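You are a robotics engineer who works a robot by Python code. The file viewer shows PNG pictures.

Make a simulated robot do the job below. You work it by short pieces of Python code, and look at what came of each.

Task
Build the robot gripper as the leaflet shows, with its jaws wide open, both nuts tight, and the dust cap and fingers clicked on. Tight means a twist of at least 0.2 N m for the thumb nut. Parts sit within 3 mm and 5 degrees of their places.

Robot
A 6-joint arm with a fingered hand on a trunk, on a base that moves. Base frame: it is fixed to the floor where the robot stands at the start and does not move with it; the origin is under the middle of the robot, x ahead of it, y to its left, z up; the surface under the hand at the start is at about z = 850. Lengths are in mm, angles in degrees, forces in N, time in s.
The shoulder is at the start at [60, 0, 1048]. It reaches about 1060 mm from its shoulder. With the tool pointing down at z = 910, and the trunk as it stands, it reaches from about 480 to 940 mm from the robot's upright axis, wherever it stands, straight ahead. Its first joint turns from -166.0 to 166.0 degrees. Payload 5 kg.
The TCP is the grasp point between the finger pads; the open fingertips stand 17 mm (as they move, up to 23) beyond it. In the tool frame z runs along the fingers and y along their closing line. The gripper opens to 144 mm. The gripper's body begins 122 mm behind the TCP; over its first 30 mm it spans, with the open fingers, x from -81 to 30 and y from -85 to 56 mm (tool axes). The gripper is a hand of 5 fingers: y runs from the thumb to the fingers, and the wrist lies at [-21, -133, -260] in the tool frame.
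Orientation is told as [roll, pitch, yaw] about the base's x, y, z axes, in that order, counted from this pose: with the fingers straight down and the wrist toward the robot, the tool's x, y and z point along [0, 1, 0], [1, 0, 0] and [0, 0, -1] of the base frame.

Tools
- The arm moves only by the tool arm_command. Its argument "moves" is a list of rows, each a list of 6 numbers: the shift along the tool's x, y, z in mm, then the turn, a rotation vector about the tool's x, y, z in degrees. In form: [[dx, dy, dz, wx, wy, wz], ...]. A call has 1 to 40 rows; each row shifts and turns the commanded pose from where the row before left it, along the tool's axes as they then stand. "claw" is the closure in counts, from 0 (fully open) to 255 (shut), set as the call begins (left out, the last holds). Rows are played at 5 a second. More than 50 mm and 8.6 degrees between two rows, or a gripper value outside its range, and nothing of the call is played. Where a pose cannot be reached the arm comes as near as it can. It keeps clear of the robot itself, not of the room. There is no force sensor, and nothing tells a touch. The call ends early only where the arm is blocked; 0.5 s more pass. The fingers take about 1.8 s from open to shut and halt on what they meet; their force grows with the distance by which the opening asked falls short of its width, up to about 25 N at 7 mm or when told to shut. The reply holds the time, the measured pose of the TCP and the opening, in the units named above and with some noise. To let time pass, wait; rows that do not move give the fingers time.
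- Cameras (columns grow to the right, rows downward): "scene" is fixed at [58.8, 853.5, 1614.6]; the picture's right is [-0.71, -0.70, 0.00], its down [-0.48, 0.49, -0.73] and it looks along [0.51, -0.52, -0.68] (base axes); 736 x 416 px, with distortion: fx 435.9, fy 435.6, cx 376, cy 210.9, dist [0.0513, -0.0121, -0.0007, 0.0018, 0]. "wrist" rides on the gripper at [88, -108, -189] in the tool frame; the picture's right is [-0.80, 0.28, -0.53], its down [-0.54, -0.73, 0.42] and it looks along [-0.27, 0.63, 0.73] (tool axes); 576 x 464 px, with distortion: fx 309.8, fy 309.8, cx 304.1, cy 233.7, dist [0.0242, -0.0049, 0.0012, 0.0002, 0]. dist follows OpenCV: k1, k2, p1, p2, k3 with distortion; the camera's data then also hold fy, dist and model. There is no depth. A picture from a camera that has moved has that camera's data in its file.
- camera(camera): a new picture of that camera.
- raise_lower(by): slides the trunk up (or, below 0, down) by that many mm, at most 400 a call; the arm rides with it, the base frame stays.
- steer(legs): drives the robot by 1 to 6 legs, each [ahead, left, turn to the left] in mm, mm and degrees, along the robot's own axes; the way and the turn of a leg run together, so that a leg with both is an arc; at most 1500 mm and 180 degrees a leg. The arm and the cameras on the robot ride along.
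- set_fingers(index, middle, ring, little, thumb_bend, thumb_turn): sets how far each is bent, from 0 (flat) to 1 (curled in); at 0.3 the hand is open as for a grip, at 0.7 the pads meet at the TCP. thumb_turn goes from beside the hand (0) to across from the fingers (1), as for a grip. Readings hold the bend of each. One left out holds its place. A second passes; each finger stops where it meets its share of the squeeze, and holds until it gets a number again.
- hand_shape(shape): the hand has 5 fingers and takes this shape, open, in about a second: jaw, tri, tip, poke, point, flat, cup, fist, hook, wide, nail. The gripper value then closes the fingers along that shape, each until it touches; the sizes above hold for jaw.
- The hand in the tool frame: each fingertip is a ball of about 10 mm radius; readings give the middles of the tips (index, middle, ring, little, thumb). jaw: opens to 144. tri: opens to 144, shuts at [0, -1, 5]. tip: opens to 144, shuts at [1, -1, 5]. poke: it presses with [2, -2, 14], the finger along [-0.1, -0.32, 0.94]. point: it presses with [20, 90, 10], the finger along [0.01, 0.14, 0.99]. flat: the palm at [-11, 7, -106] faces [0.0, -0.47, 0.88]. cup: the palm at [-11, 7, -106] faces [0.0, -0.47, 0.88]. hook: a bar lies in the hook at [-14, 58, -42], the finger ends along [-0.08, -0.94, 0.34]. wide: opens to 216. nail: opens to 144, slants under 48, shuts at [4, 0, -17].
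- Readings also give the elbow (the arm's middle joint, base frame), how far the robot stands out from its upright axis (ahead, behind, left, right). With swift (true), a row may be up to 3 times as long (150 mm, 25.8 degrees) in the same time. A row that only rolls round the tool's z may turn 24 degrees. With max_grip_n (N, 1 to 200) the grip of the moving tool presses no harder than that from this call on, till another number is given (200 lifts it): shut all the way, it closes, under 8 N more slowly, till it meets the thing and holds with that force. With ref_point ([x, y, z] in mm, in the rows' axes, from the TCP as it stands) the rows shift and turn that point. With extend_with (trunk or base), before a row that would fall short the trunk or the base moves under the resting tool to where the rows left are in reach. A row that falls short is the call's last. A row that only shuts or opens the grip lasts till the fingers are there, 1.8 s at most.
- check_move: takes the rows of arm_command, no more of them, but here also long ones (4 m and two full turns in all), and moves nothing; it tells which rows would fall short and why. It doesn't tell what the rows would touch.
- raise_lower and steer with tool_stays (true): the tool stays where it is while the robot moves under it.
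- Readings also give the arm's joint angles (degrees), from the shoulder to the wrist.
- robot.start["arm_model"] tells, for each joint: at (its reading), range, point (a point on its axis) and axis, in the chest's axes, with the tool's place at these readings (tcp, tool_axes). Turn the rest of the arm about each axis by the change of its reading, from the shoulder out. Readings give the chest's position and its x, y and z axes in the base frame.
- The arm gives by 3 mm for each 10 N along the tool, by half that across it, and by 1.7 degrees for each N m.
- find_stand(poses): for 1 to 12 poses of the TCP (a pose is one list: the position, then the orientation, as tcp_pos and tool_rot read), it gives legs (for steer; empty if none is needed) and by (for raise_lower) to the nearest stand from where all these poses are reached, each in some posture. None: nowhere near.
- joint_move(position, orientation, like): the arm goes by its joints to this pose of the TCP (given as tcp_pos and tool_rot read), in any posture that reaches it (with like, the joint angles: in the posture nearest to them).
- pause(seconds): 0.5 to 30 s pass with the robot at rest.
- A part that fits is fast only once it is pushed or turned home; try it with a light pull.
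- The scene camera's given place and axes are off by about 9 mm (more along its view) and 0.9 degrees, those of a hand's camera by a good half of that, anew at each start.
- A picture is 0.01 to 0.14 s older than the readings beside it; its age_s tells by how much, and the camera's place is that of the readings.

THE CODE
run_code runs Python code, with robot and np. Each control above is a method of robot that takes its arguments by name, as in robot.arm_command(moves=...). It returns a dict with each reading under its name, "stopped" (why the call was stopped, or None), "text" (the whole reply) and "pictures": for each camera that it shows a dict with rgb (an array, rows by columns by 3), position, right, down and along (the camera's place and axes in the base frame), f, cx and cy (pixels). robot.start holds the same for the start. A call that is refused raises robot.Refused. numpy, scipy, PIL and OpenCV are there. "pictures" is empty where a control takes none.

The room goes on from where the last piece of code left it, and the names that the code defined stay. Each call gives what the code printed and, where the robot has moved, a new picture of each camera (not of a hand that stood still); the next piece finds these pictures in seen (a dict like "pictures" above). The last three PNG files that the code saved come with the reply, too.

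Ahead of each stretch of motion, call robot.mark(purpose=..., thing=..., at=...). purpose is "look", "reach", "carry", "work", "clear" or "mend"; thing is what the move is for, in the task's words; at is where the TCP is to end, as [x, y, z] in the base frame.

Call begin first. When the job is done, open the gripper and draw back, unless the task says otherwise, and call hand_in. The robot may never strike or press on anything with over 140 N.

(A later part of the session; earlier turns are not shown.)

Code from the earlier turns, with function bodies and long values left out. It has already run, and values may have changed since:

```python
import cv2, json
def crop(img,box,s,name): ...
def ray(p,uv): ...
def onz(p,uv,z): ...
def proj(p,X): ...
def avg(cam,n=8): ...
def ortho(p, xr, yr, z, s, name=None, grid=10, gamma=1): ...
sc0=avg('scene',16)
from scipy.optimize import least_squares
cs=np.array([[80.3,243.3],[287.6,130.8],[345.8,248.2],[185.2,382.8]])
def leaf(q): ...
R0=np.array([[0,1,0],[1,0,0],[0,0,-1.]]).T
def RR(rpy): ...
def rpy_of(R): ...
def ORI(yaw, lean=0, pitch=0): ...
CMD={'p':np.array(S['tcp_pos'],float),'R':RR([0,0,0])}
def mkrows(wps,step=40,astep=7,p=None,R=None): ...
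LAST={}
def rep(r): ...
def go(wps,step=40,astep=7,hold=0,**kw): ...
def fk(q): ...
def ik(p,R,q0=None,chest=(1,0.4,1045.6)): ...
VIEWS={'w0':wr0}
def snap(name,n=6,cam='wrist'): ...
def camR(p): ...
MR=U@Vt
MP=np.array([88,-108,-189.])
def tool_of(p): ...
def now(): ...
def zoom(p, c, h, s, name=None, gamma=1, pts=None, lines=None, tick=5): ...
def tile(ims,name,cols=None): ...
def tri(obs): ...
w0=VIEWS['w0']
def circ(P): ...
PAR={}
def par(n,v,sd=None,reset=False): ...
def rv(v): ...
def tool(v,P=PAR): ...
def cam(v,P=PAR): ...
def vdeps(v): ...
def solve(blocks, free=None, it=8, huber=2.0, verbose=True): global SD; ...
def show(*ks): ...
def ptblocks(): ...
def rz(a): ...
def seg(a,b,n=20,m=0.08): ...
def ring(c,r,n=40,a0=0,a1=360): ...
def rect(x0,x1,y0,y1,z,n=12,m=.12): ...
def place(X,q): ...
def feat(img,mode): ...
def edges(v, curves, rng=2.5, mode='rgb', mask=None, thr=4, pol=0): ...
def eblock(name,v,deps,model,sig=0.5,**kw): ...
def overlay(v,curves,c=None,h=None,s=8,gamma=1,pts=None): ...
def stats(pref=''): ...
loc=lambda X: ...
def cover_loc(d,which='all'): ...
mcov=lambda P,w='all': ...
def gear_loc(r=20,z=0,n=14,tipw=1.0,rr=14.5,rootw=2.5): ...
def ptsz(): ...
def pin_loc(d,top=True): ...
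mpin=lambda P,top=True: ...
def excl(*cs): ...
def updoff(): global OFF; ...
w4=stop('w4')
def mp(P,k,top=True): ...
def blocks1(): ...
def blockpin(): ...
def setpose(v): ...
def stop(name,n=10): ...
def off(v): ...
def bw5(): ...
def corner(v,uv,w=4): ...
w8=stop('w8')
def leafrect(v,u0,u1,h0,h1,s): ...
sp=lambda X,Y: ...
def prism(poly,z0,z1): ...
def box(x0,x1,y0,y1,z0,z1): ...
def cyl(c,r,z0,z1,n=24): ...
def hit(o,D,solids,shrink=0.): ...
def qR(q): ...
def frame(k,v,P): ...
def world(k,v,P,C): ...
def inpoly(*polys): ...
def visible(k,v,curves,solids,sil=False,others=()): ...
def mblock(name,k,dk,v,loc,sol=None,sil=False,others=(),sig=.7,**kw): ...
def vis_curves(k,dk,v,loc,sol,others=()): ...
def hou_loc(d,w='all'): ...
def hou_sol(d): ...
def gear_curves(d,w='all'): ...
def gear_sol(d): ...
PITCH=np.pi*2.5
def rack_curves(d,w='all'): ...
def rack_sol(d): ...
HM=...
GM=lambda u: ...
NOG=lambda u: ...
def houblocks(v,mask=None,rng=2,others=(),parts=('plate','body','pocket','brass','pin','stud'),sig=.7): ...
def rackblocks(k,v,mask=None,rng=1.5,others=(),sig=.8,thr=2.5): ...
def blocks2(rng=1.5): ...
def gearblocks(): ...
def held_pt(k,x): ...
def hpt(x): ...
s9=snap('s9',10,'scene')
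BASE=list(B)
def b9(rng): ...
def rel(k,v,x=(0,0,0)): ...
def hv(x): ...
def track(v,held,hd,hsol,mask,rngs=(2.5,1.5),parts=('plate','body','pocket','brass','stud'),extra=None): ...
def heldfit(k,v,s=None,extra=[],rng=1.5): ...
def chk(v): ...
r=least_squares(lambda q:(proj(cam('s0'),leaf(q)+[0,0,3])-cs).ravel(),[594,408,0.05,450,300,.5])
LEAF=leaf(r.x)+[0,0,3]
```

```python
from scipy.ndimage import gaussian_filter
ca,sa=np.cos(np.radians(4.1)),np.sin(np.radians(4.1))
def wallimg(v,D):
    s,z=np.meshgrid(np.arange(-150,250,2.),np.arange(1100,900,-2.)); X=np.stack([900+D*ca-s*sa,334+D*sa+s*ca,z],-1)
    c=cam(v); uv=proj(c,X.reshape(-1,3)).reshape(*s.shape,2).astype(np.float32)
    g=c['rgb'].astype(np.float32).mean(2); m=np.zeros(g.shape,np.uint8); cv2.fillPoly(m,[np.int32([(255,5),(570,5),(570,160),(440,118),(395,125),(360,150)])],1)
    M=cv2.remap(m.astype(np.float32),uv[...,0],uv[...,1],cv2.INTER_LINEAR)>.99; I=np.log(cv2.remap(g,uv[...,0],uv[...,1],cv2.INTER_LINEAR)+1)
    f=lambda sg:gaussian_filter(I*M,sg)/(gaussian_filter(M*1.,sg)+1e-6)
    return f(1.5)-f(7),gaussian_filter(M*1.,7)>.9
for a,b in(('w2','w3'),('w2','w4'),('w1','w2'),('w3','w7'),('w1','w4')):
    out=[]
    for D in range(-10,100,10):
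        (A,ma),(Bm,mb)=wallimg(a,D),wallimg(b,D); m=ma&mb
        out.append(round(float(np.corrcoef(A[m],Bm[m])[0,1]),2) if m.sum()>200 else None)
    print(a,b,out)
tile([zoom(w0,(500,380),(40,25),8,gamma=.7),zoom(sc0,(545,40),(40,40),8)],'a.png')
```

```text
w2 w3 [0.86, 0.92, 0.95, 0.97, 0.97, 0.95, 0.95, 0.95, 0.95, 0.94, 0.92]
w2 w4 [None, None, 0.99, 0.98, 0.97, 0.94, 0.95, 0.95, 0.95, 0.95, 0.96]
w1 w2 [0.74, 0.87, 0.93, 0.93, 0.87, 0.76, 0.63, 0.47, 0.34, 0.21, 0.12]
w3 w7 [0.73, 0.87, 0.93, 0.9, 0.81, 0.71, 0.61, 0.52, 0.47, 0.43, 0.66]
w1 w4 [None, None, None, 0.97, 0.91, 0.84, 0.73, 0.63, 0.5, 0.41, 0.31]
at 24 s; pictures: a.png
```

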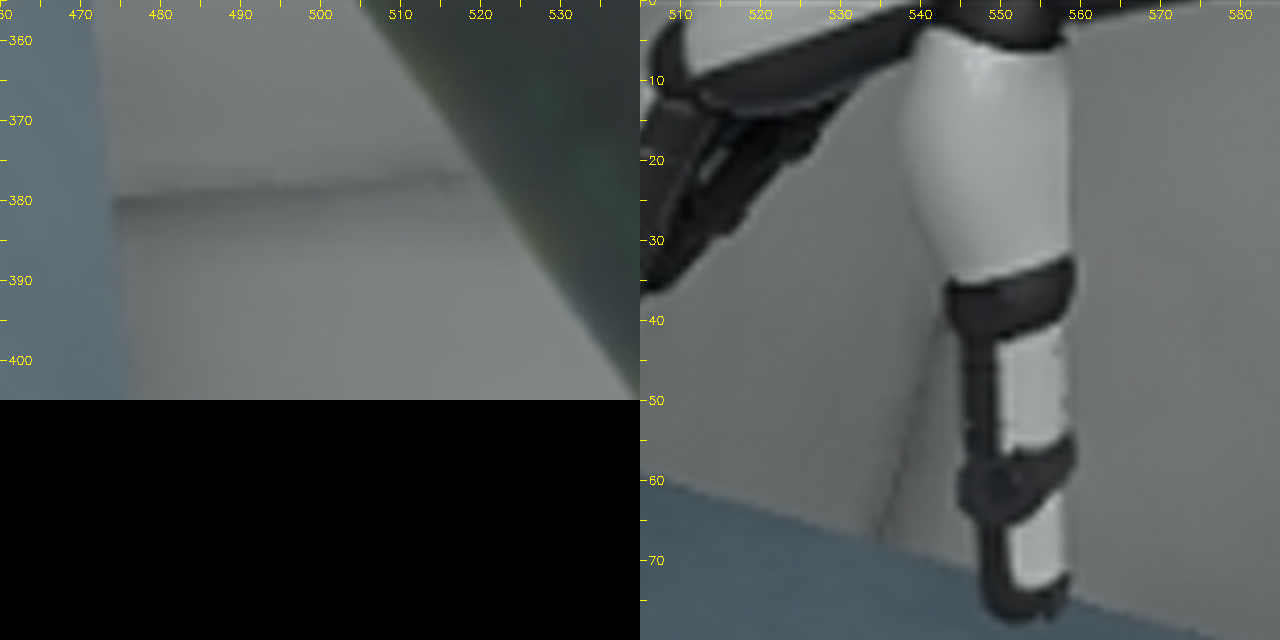

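```python
def az(c,uv): d=ray(c,uv); return c['position'][:2],d[:,:2].mean(0)
(a,da),(b,db)=az(cam('w0'),[(476,380),(518,377.2)]),az(cam('s0'),[(535,67),(542.5,42)])
s=np.linalg.solve(np.c_[da,-db],b-a); Cn=a+da*s[0]; print('corner',Cn,'D',(Cn-[900,334])@[ca,sa])
print(rpy_of(ORI(111,-33)), ORI(111,-33)@[-21,-133,-260])
for nm,p,R in [('r2',(856,334,884),ORI(111,-33)),('r2',(856,334,884),ORI(111,33)),('r2',(856,334,884),ORI(111,28)),('r2p',(519,433,920),ORI(94,33)),('r1',(791,203,884),ORI(-21.3)),('r1p',(460.5,513,920),ORI(-86)),('r1p',(460.5,513,920),ORI(-86,-15)),('r1p',(460.5,513,920),ORI(-86,15))]:
    q,e,pts=ik(np.array(p),R); print(nm,rpy_of(R).round(),q.round(),round(e,1),'elbow',pts[3].round(),'wrist',pts[5].round(),'cam',(p+R@[82,-103,-186]).round())
```

```text
corner [ 1096.96391274 -1528.38924966] D 63.30376762435379
[-33.   0. 111.] [ -68.09549683 -168.60169633  229.4917674 ]
r2 [-33.   0. 111.] [ -13.   65.    0.   37.   28.   72. -148.] 0.0 elbow [ 389.   75. 1161.] wrist [ 788.  165. 1114.] cam [734. 177. 995.]
r2 [ 33.   0. 111.] [ -13.   78.    0.   12.    7.  103. -113.] 156.0 elbow [ 405.   79. 1084.] wrist [ 805.  171. 1128.] cam [ 923.  249. 1085.]
r2 [ 28.  -0. 111.] [ -13.   77.    0.   12.    7.  101. -115.] 143.5 elbow [ 405.   81. 1085.] wrist [ 804.  175. 1131.] cam [ 907.  243. 1087.]
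r2p [33.  0. 94.] [-26.  52.   0.  59.  14. 104. -99.] 0.0 elbow [ 331.  134. 1234.] wrist [ 687.  311. 1127.] cam [ 559.  333. 1121.]
r1 [  0.   0. -21.] [-21.  40.   0.  77. -51.  48.  54.] 0.0 elbow [ 300.   93. 1292.] wrist [ 659.  232. 1144.] cam [ 725.  317. 1070.]
r1p [  0.   0. -86.] [-60.  62.   0.  33. -88. 155.  76.] 0.0 elbow [ 225.  287. 1177.] wrist [ 430.  645. 1180.] cam [ 535.  621. 1106.]
r1p [-15.   0. -86.] [-56.  63.   0.  30. -89. 164.  59.] 22.9 elbow [ 246.  277. 1170.] wrist [ 475.  620. 1185.] cam [ 580.  625. 1078.]
r1p [ 15.   0. -86.] [-65.  52.   0.  53. -75. 128. 111.] 0.0 elbow [ 190.  273. 1235.] wrist [ 363.  640. 1166.] cam [ 484.  618. 1121.]
at 24 s; pictures: none, as the robot has not moved
```

```python
def vcam(t,Rt,img):
    q={k:w8[k] for k in('f','fy','cx','cy','dist')}; m=PAR['mount']; R=Rt@rv(m[3:])@MR; q['position']=t+Rt@(MP+m[:3]); q['right'],q['down'],q['along']=R.T; q['rgb']=img; return q
def preview(post,ryaw,Rt,img,extra=[]):
    t=post+[0,0,15]-Rt@[1,0,5.5]; c=vcam(t,Rt,img)
    C=[place(X,[*post,ryaw]) for X in rack_curves(PAR['rackd'])]+extra
    return zoom(c,(295,300),(80,80),3,lines=[proj(c,X) for X in C])
far=hpt([42,26.3,3]); near=hpt([-42,-26.3,3]); H=world('hou','w8',PAR,hou_loc(PAR['houd'],'brass')+hou_loc(PAR['houd'],'pocket'))
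img=VIEWS['w7']['rgb']
tile([preview(far,94,ORI(94,-33),img,H),preview(near,-86,ORI(-86,15),img,H),preview(near,-86,ORI(-86,0),img,H),preview(near,-86,ORI(4,0),img,H),preview(near,-86,ORI(4,25),img,H),preview(near,-86,ORI(4,-25),img,H),preview(near,-86,ORI(94,0),img,H),preview(far,94,ORI(4,0),img,H)],'a.png',4)
```

```text
at 24 s; pictures: a.png
```

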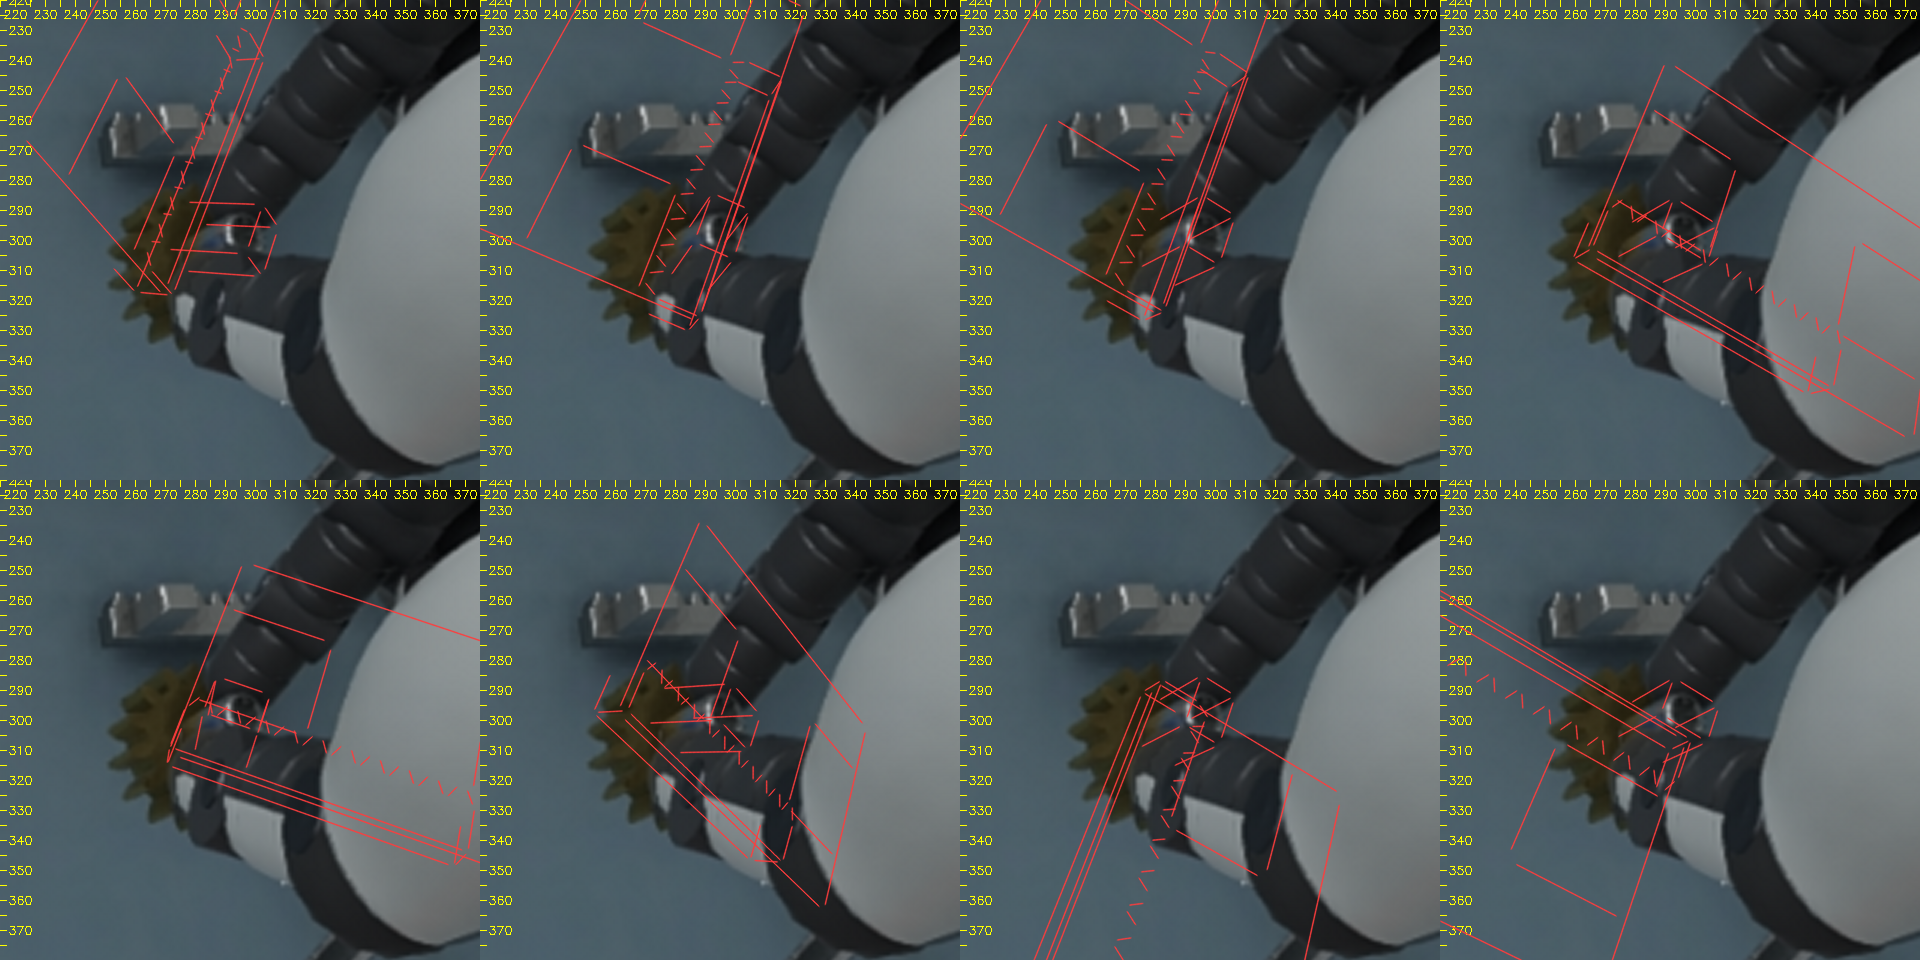

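```python
def spheres(w):
    h=w/2
    return np.array([(1,h+10,5,11),(4,42+w/5,-45,14),(8,45,-100,16),(0,-h-10,4,13),(0,-h*.8-30,-25,15),(3,-55-w/8,-90,31),(-18,42,-50,14),(-42,40,-55,14),(-64,35,-62,14),(-14,0,-62,12),(-38,-5,-72,12),(-55,-8,-80,12),(-18,44,-105,16),(-42,42,-108,16),(-66,38,-110,16),(-30,0,-135,45),(-25,-45,-165,48),(-21,-90,-205,52),(-21,-133,-260,68),(88,-108,-189,35)],float)
def dbox(X,o,R,lo,hi):
    L=(X-o)@R; return np.linalg.norm(np.maximum(np.maximum(np.array(lo)-L,L-np.array(hi)),0),axis=1)
TL,TR,BR,BL=LEAF; ex=(BL-BR)/np.linalg.norm(BL-BR); ey=(TR-BR)/np.linalg.norm(TR-BR); LR=np.c_[ex,ey,np.cross(ex,ey)]
OBS={'leaf':(BR,LR,(-3,0,-5),(423,303,5)),'fA':(np.array([625,345,853.]),rz(0),(-22,-28,0),(22,28,68)),'fB':(np.array([408,180,853.]),rz(0),(-30,-25,0),(30,25,68)),'hou':(hpt([0,0,0]),rz(-86),(-64,-50,-48),(64,50,0))}
Q={'q':LAST['r']['joint angles']}
def clear(wps,w=30,skip=(),doik=True):
    rows,_,_=mkrows(wps,25,6); p=CMD['p'].copy(); R=CMD['R'].copy(); Sx=spheres(w); best={}; q=np.array(LAST['r']['joint angles']); emax=0; qs=[]
    for r in rows:
        p=p+R@r[:3]; R=R@rv(r[3:]); X=Sx[:,:3]@R.T+p; rad=Sx[:,3]
        if doik:
            q,e,pts=ik(p,R,q); emax=max(emax,e); qs.append(q); X=np.r_[X,seg(pts[3],pts[5],6,0)]; rad=np.r_[rad,[58]*6]
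        D={k:dbox(X,*o)-rad for k,o in OBS.items() if k not in skip}; D['wall']=15-(X[:,:2]-[900,334])@[ca,sa]-rad; D['table']=X[:,2]-853-rad
        for k,d in D.items():
            if k not in best or d.min()<best[k][0]: best[k]=(round(float(d.min())),int(d.argmin()),p.round().tolist())
    print(best,'ikerr',round(emax,1))
    if doik: qs=np.array(qs); print('qmin',qs.min(0).round(),'qmax',qs.max(0).round(),'maxstep',abs(np.diff(qs,axis=0)).max(0).round() if len(qs)>1 else '')
robot.mark(purpose='clear',thing='pinion',at=[493,468,960])
r=go([(CMD['p']+[0,0,2.5],None)],claw=205,hold=1)
Rk=ORI(111,-33); post2=PAR['rk2'][:3]+[0,0,15]
path=[(CMD['p']+[0,0,30],None),((525,430,975),ORI(35))]
clear(path+[((680,290,1000),ORI(70,-12)),((800,285,965),ORI(103,-30)),(post2+[-8,-3,45],Rk),(post2-Rk@[1,0,5.5],Rk)],w=36)
r=go(path[:1],step=15,hold=0)
w15=stop('w15'); s15=snap('s15',10,'scene')
tile([zoom(w15,(270,310),(70,60),7,gamma=.6),zoom(s15,(352,280),(35,30),14,gamma=.6)],'a.png')
```

```text
t 24.4 stop None tcp [491.6, 473.4, 918.5] [0.1, 0.0, 30.7] cmd [492.9 472.3 917.2] [ 0.   0.  30.7] w 14.3 J [-49.5, 17.1, 0.0, 106.4, -35.3, 27.0, 34.9]
{'leaf': (29, 0, [611.0, 352.0, 989.0]), 'fA': (51, 3, [611.0, 352.0, 989.0]), 'fB': (186, 4, [577.0, 383.0, 983.0]), 'hou': (14, 3, [493.0, 472.0, 932.0]), 'wall': (37, 3, [854.0, 334.0, 885.0]), 'table': (15, 3, [854.0, 334.0, 885.0])} ikerr 0.0
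qmin [ -50.   12.    0.   38.  -35.   29. -148.] qmax [-11.  64.   0. 105.  30.  74.  33.] maxstep [ 3.  5.  0.  8.  7.  4. 13.]
t 25.5 stop None tcp [492.7, 472.9, 948.2] [0.1, 0.0, 30.7] cmd [492.9 472.3 947.2] [ 0.   0.  30.7] w 29.7 J [-49.4, 14.9, 0.0, 104.8, -32.7, 31.1, 29.7]
w15 t [494.07 471.63 947.74] [ 0.02  0.09 30.8 ] read-cmd [-0.2  0.6  1. ] cam-cmd [ 1.4 -1.7  0.6] tips [0.2, 24.8, 6.1] [0.3, -26.3, 3.7]
at 25 s; pictures: scene, wrist, a.png
```

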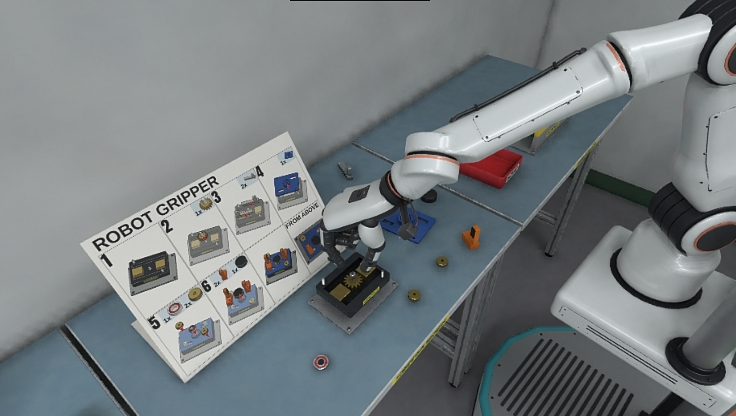

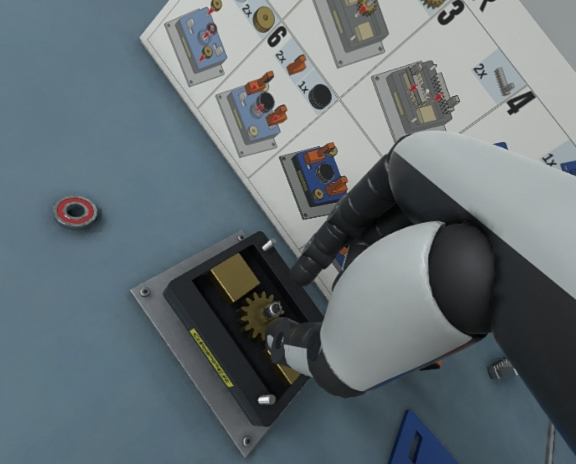

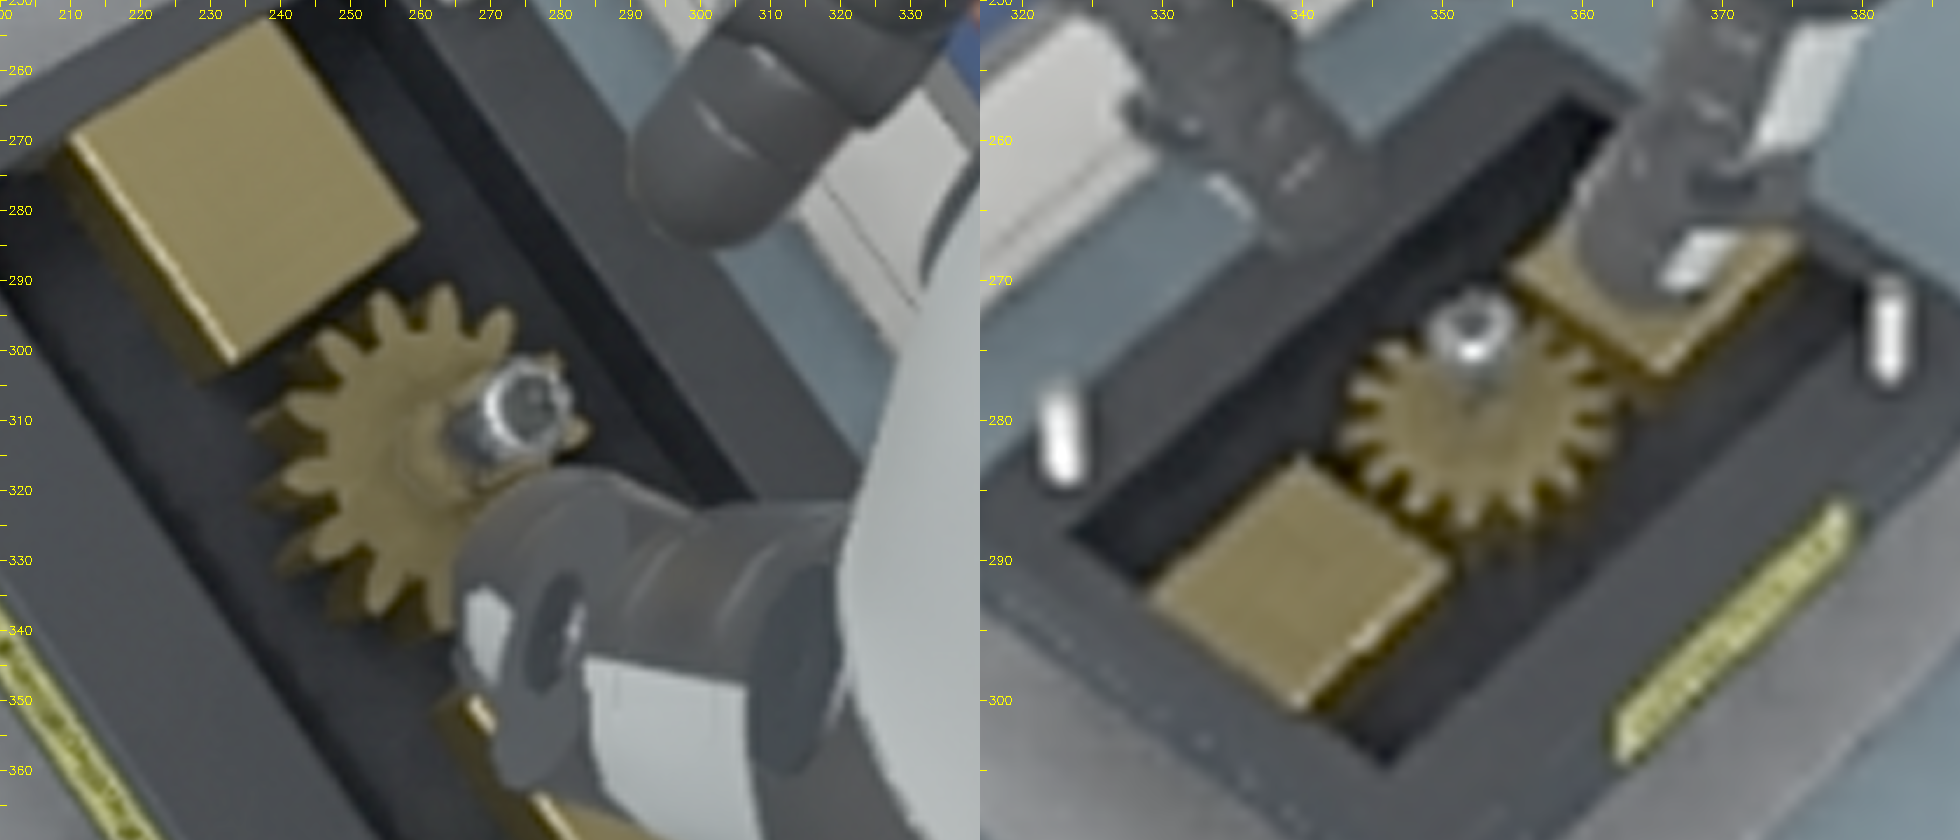

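```python
HM['w15']=inpoly([(286,272),(300,245),(335,195),(390,145),(576,100),(576,464),(480,345),(350,402),(268,365),(261,340),(266,322),(282,313),(322,318),(330,288),(300,289)])
par('gear',[*hpt([0,0,-.5]),PAR['hou'][3]+89],reset=True)
def gearfit(v,mask,s=None,rng=1.5):
    N=[mblock('g','gear','geard',v,lambda d:gear_curves(d,'top'),gear_sol,mode='rgb',rng=rng,mask=mask,thr=3,sig=.5)]
    if s: N+=[mblock('g','gear','geard',s,lambda d:gear_curves(d,'top'),gear_sol,mode='rgb',rng=1,thr=3,sig=.7)]
    N+=[('gc',['gear','hou'],lambda P:(P['gear'][:2]-P['hou'][:2])/.15)]; return N
for rng in(2.5,1.5):
    N=houblocks('w15',HM['w15'],rng,[('gear',gear_sol(PAR['geard']))],('plate','body','pocket','brass','stud'))+gearfit('w15',HM['w15'],'s15'); solve(N,free=['d_w15','gear'],it=4,verbose=False)
print(rel('gear','w15')); BASE+=b9(1.5)+N
robot.mark(purpose='reach',thing='rack',at=[854,334,885])
hov=post2-Rk@[1,0,5.5]+[-8,-3,42]
r=go([((520,425,980),ORI(38)),((680,280,1000),ORI(70,-12)),((800,285,968),ORI(103,-30)),(hov,Rk)],step=45,astep=7.5,claw=190,hold=1)
w16=stop('w16'); s16=snap('s16',6,'scene')
tile([overlay('w16',vis_curves('rk2','rackd','w16',rack_curves,rack_sol),c=(280,290),h=(80,70),s=7,gamma=.7)],'a.png')
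```

```text
(array([-0.21,  0.03,  0.39]), array([88.78,  0.  ,  0.  ]))
t 29.0 stop None tcp [842.7, 328.9, 927.8] [-32.8, -0.1, 111.1] cmd [846.2 330.7 926.7] [-33.   0. 111.] w 36.5 J [-12.5, 58.3, 0.0, 42.7, 27.5, 73.6, -147.2]
w16 t [845.72 329.37 927.78] [-32.78  -0.05 111.04] read-cmd [-3.5 -1.8  1.1] cam-cmd [-0.4 -1.3  2.1] tips [1.3, 27.4, 6.1] [0.6, -29.9, 4.3]
at 29 s; pictures: scene, wrist, a.png
```

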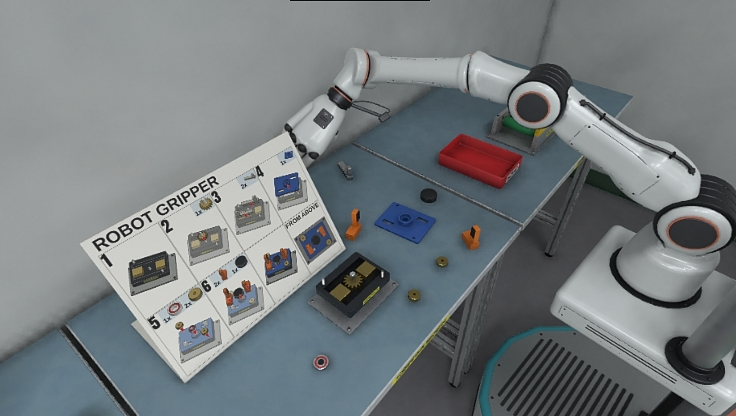

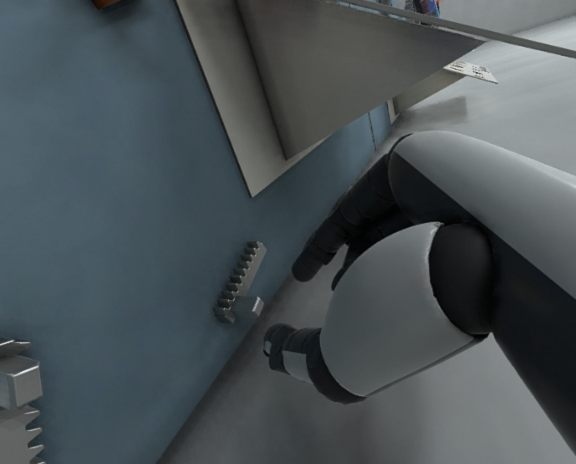

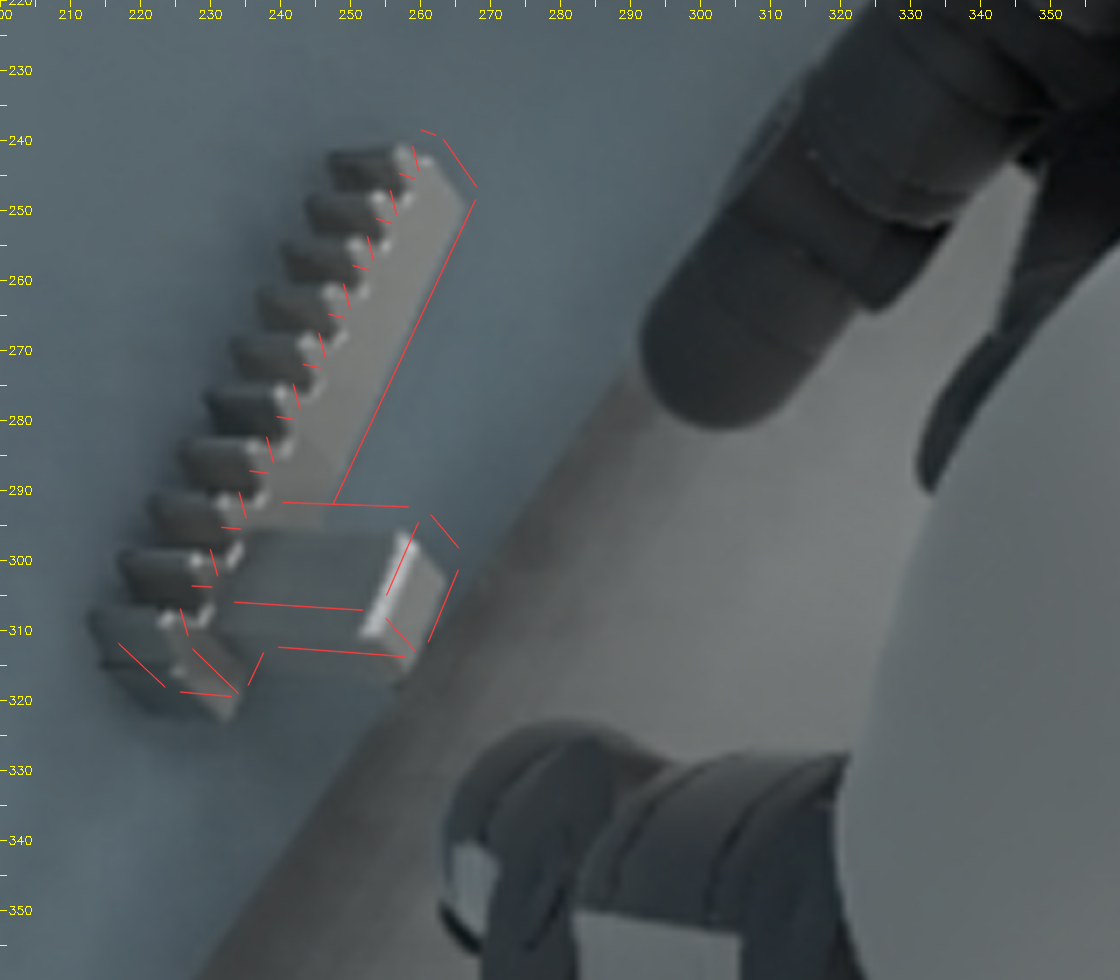

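```python
print(corner('w16',(252,196)),proj(cam('w16'),PAR['p_stand']))
HM['w16']=HM['w4']
def ptb(k,v,uv,sig=.4): return (k+'@'+v,['p_'+k]+vdeps(v),lambda P:(proj(cam(v,P),P['p_'+k])-uv)/sig)
def mpt(k,dk,v,fx,uv,sig=.4): return (k+'pt@'+v,[k,dk]+vdeps(v),lambda P:(proj(cam(v,P),world(k,v,P,[np.array([fx(P[dk])],float)])[0])-uv)/sig)
cs16=corner('w16',(252,196))+[0,.4]
N0=[ptb('stand','w16',cs16,.5),mpt('rk2','rackd','w16',lambda d:(0,0,d[6]),(258.3,306.3)),mpt('rk2','rackd','w16',lambda d:(d[0]+10*PITCH,d[1],0),(266.9,249.7))]
solve(BASE+N0,it=5); show('mount','d_w16')
for rng in(2.5,1.5):
    N=rackblocks('rk2','w16',HM['w16'],rng)+rackblocks('rk1','w16',None,rng+1,sig=1.5); solve(BASE+N0+N,it=3)
show('mount','scene','d_w16','rk2','rk1','rackd','hou','cov','pin','Hpin')
tile([overlay('w16',vis_curves('rk2','rackd','w16',rack_curves,rack_sol),c=(245,283),h=(45,60),s=8,gamma=.7),overlay('w16',vis_curves('rk1','rackd','w16',rack_curves,rack_sol),c=(35,398),h=(45,66),s=8,gamma=.7)],'a.png')
```

```text
[251.77068 197.2313 ] [254.03806637 195.01053951]
cost 1220.8
mount [-6.46  5.26  3.45  0.32 -0.23  0.27] +- [0.44 0.52 0.52 0.07 0.05 0.08]
d_w16 [-0.66  0.91  0.58  0.01  0.01  0.  ] +- [0.56 0.67 0.58 0.06 0.06 0.06]
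cost 1337.7
cost 1311.5
mount [-6.53  5.29  3.66  0.29 -0.24  0.27] +- [0.42 0.49 0.5  0.06 0.05 0.07]
scene [  1.83 -11.16   4.02   0.07  -0.21  -0.17] +- [2.36 1.93 2.78 0.13 0.18 0.1 ]
d_w16 [-0.78  1.03  0.71  0.    0.01  0.04] +- [0.46 0.54 0.38 0.05 0.06 0.05]
rk2 [857.69 334.13 863.92 111.31] +- [0.55 0.46 0.57 0.17]
rk1 [792.21 203.01 863.93 -21.34] +- [0.55 0.39 0.57 0.2 ]
rackd [-13.18  -5.61   6.27  10.66   6.81   4.95  23.21  11.47   1.09   3.46] +- [0.07 0.09 0.41 0.41 0.05 0.05 0.11 0.19 0.23 0.23]
hou [491.08 472.78 900.42 -85.88] +- [0.56 0.46 0.67 0.08]
cov [558.14 232.14 856.21  11.67] +- [0.52 0.4  0.56 0.08]
pin [758.08 153.56 862.48   2.79] +- [0.56 0.39 0.52 0.16]
Hpin [ -1.68   1.43 -19.73 -26.64  -0.68   1.98] +- [0.43 0.33 0.42 0.33 0.52 0.6 ]
at 29 s; pictures: a.png
```

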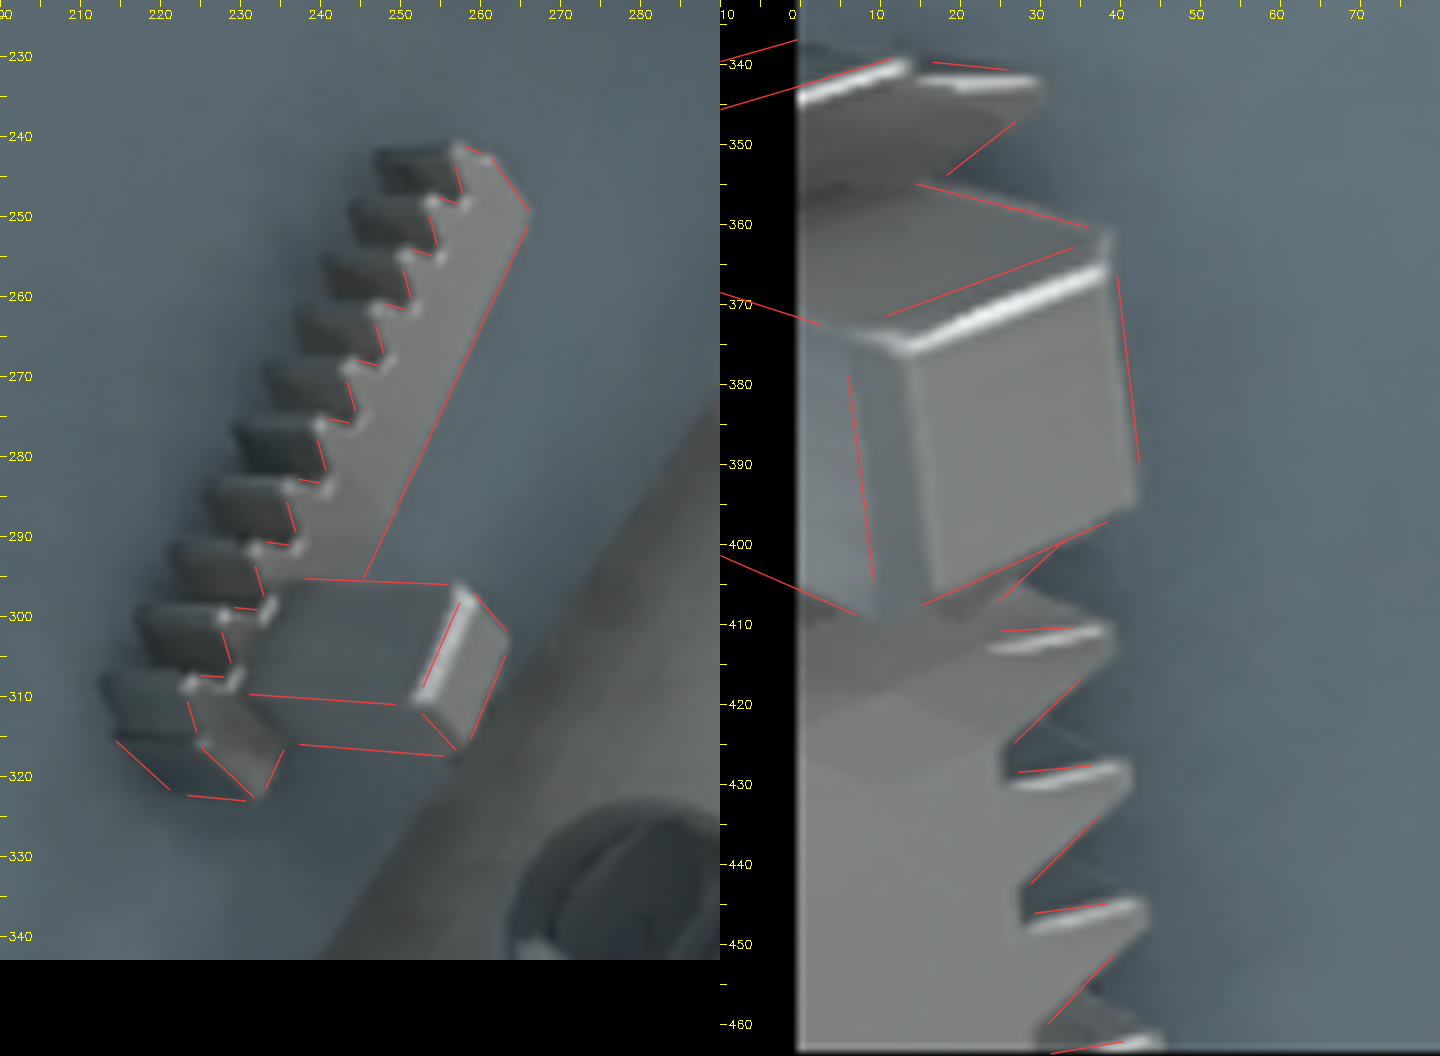

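```python
BASE+=N0+N
PINCH=np.array([1.3,-1.2,5.5])
Rk=ORI(PAR['rk2'][3],-33); tgt=PAR['rk2'][:3]+[0,0,15.5]-Rk@PINCH; o=off('w16'); print(tgt,o)
r=go([(tgt-o+[-1,0,16],Rk),(tgt-o,Rk,8)],hold=2)
w17=stop('w17'); HM['w17']=HM['w4']
def locfit(v,fn,rngs=(3,2,1.5),free=None):
    for rng in rngs: N=fn(rng); solve(N,free=free or ['d_'+v],it=4,verbose=False)
    return N
N=locfit('w17',lambda rng:rackblocks('rk2','w17',HM['w17'],rng)+[ptb('stand','w17',corner('w17',proj(cam('w17'),PAR['p_stand']))+[0,.4])])
t,R=tool('w17'); print('pinch - post (rack frame)',rz(PAR['rk2'][3]).T@(t+R@PINCH-PAR['rk2'][:3]))
tile([overlay('w17',vis_curves('rk2','rackd','w17',rack_curves,rack_sol),c=(290,290),h=(60,66),s=7,gamma=.7)],'a.png')
```

```text
[855.47467285 334.55490905 884.74502676] [-1.28573605 -0.31925966  1.76937812]
t 30.2 stop None tcp [855.6, 334.7, 885.7] [-32.8, -0.1, 111.1] cmd [856.8 334.9 883. ] [-33.    0.  111.3] w 36.5 J [-12.8, 64.4, 0.0, 37.9, 28.4, 72.4, -147.7]
w17 t [857.6  334.07 884.6 ] [-33.02  -0.03 111.09] read-cmd [-1.2 -0.2  2.7] cam-cmd [ 1.3 -1.3  2.2] tips [1.3, 27.4, 6.1] [0.6, -29.9, 4.3]
pinch - post (rack frame) [ 0.83616246 -2.65865156 15.63406213]
at 30 s; pictures: scene, wrist, a.png
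```

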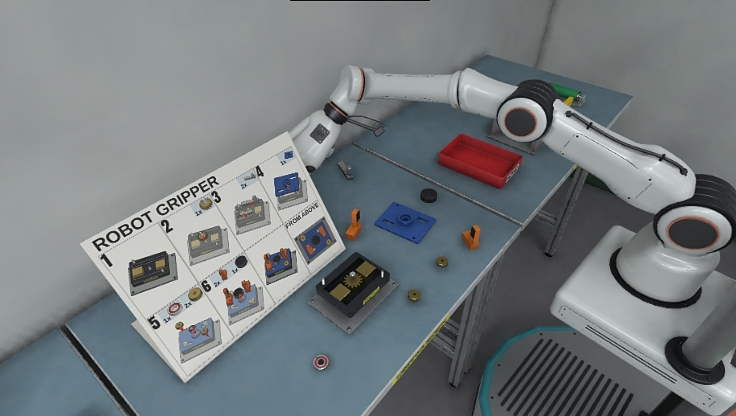

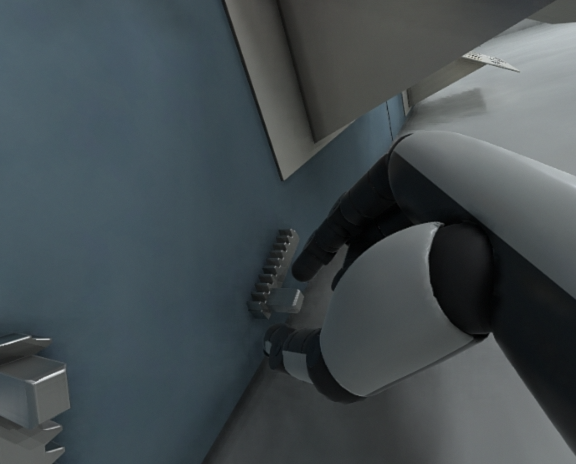

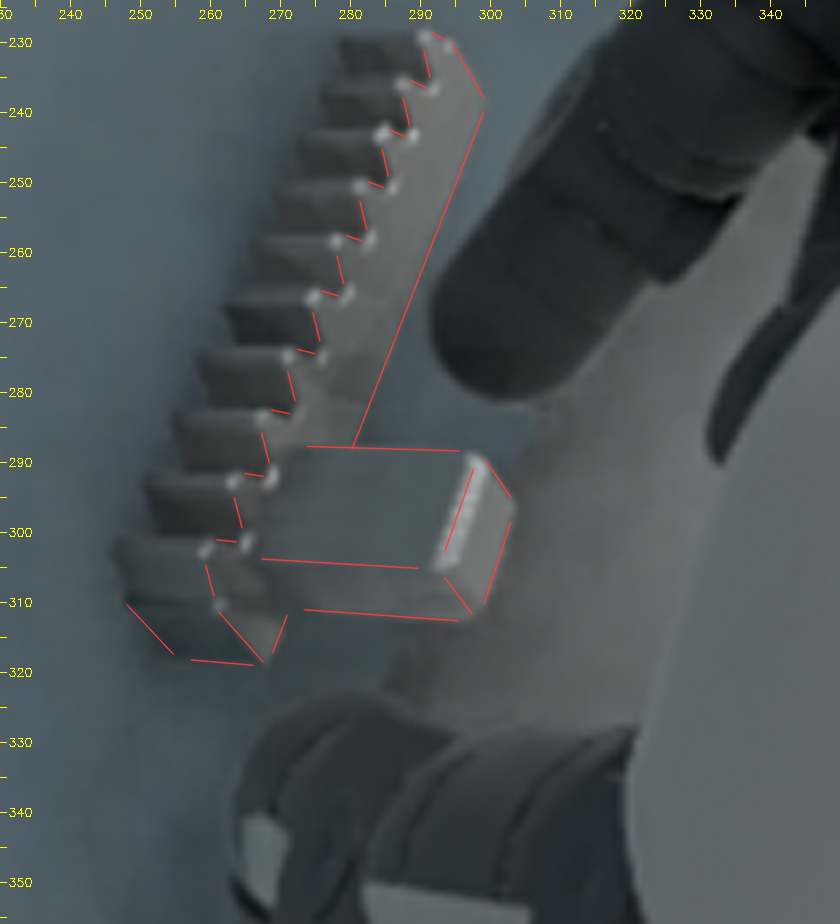

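```python
r=go([(CMD['p']+rz(111.3)@[-.8,2.6,0],None)],claw=205,hold=2)
w18=stop('w18'); HM['w18']=HM['w15']
N=locfit('w18',lambda rng:rackblocks('rk2','w18',HM['w18'],rng)+[ptb('stand','w18',corner('w18',proj(cam('w18'),PAR['p_stand']))+[0,.4])])
t,R=tool('w18'); print('pinch - post (rack frame)',rz(PAR['rk2'][3]).T@(t+R@PINCH-PAR['rk2'][:3]))
```

```text
t 31.3 stop None tcp [852.6, 334.2, 884.7] [-32.8, -0.1, 111.1] cmd [854.6 333.2 883. ] [-33.    0.  111.3] w 29.3 J [-12.7, 63.4, 0.0, 39.6, 29.0, 71.8, -148.2]
w18 t [854.97 333.53 884.13] [-32.98  -0.03 111.09] read-cmd [-2.   1.   1.7] cam-cmd [0.6 0.9 1.7] tips [0.8, 22.6, 5.3] [-1.0, -23.6, 5.0]
pinch - post (rack frame) [ 1.01591388 -0.04757902 15.59775014]
at 31 s; pictures: scene, wrist
```

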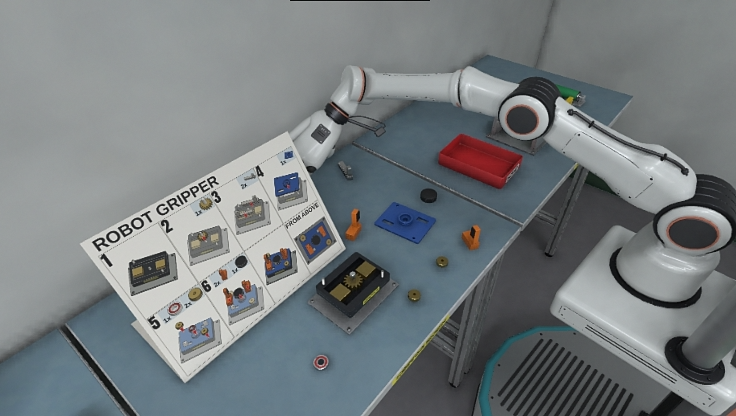

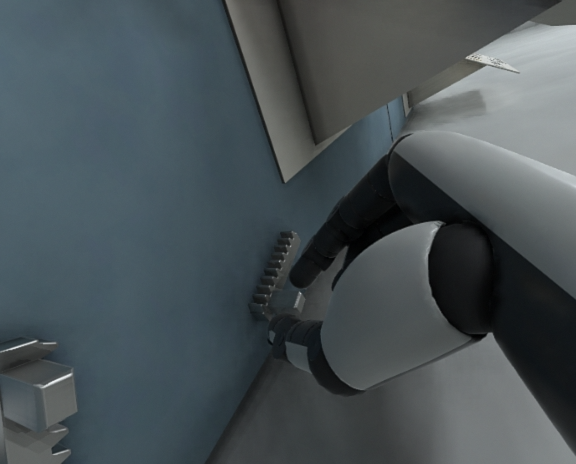

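```python
r=robot.arm_command(moves=[[0]*6],claw=255,max_grip_n=20); rep(r)
w19=stop('w19')
robot.mark(purpose='carry',thing='rack',at=[520,433,920])
r=go([(CMD['p']+[0,0,12],None,6),(CMD['p']+[-6,-14,45],None,20)])
w20=stop('w20')
def toheld(k,v):
    t,Rt=tool(v); A=Rt@R0.T; o,R=frame(k,v,PAR); return A.T@(o-t),A.T@R
def mkq(o,R):
    z=R[:,2]; ax=np.cross([0,0,1],z); an=np.degrees(np.arctan2(np.linalg.norm(ax),z[2])); w=ax/(np.linalg.norm(ax)+1e-12)*an
    Rz_=rv(w).T@R; return np.r_[o,np.degrees(np.arctan2(Rz_[1,0],Rz_[0,0])),w[:2]]
par('Hr',mkq(*toheld('rk2','w18')),[2,2,2,5,5,5],reset=True); print(PAR['Hr'])
tile([overlay('w19',vis_curves('Hr','rackd','w19',rack_curves,rack_sol),c=(285,280),h=(50,60),s=8,gamma=.7),overlay('w20',vis_curves('Hr','rackd','w20',rack_curves,rack_sol),c=(285,280),h=(50,60),s=8,gamma=.7)],'a.png')
```

```text
t 32.8 stop None tcp [852.7, 334.1, 884.5] [-32.9, -0.2, 111.0] cmd [854.6 333.2 883. ] [-33.    0.  111.3] w 6.7 J [-12.7, 63.4, 0.0, 39.6, 29.0, 71.8, -148.2]
w19 t [855.04 333.42 884.03] [-32.98  -0.09 111.07] read-cmd [-1.9  0.9  1.5] cam-cmd [0.8 0.7 1.6] tips [1.4, 13.9, 5.9] [-0.5, -15.0, 3.5]
t 34.3 stop None tcp [847.6, 319.9, 929.4] [-33.1, 0.1, 111.5] cmd [848.6 319.2 928. ] [-33.    0.  111.3] w 5.9 J [-11.8, 59.2, 0.0, 40.9, 26.8, 75.3, -148.1]
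w20 t [849.62 319.65 928.72] [-33.01   0.08 111.57] read-cmd [-1.   0.7  1.4] cam-cmd [1.6 1.6 0.8] tips [4.1, 13.5, 7.5] [-0.7, -14.1, 4.2]
[ -2.22718381   9.82255255 -18.56273882   0.24211011  32.96192601   0.04306393]
at 34 s; pictures: scene, wrist, a.png
```

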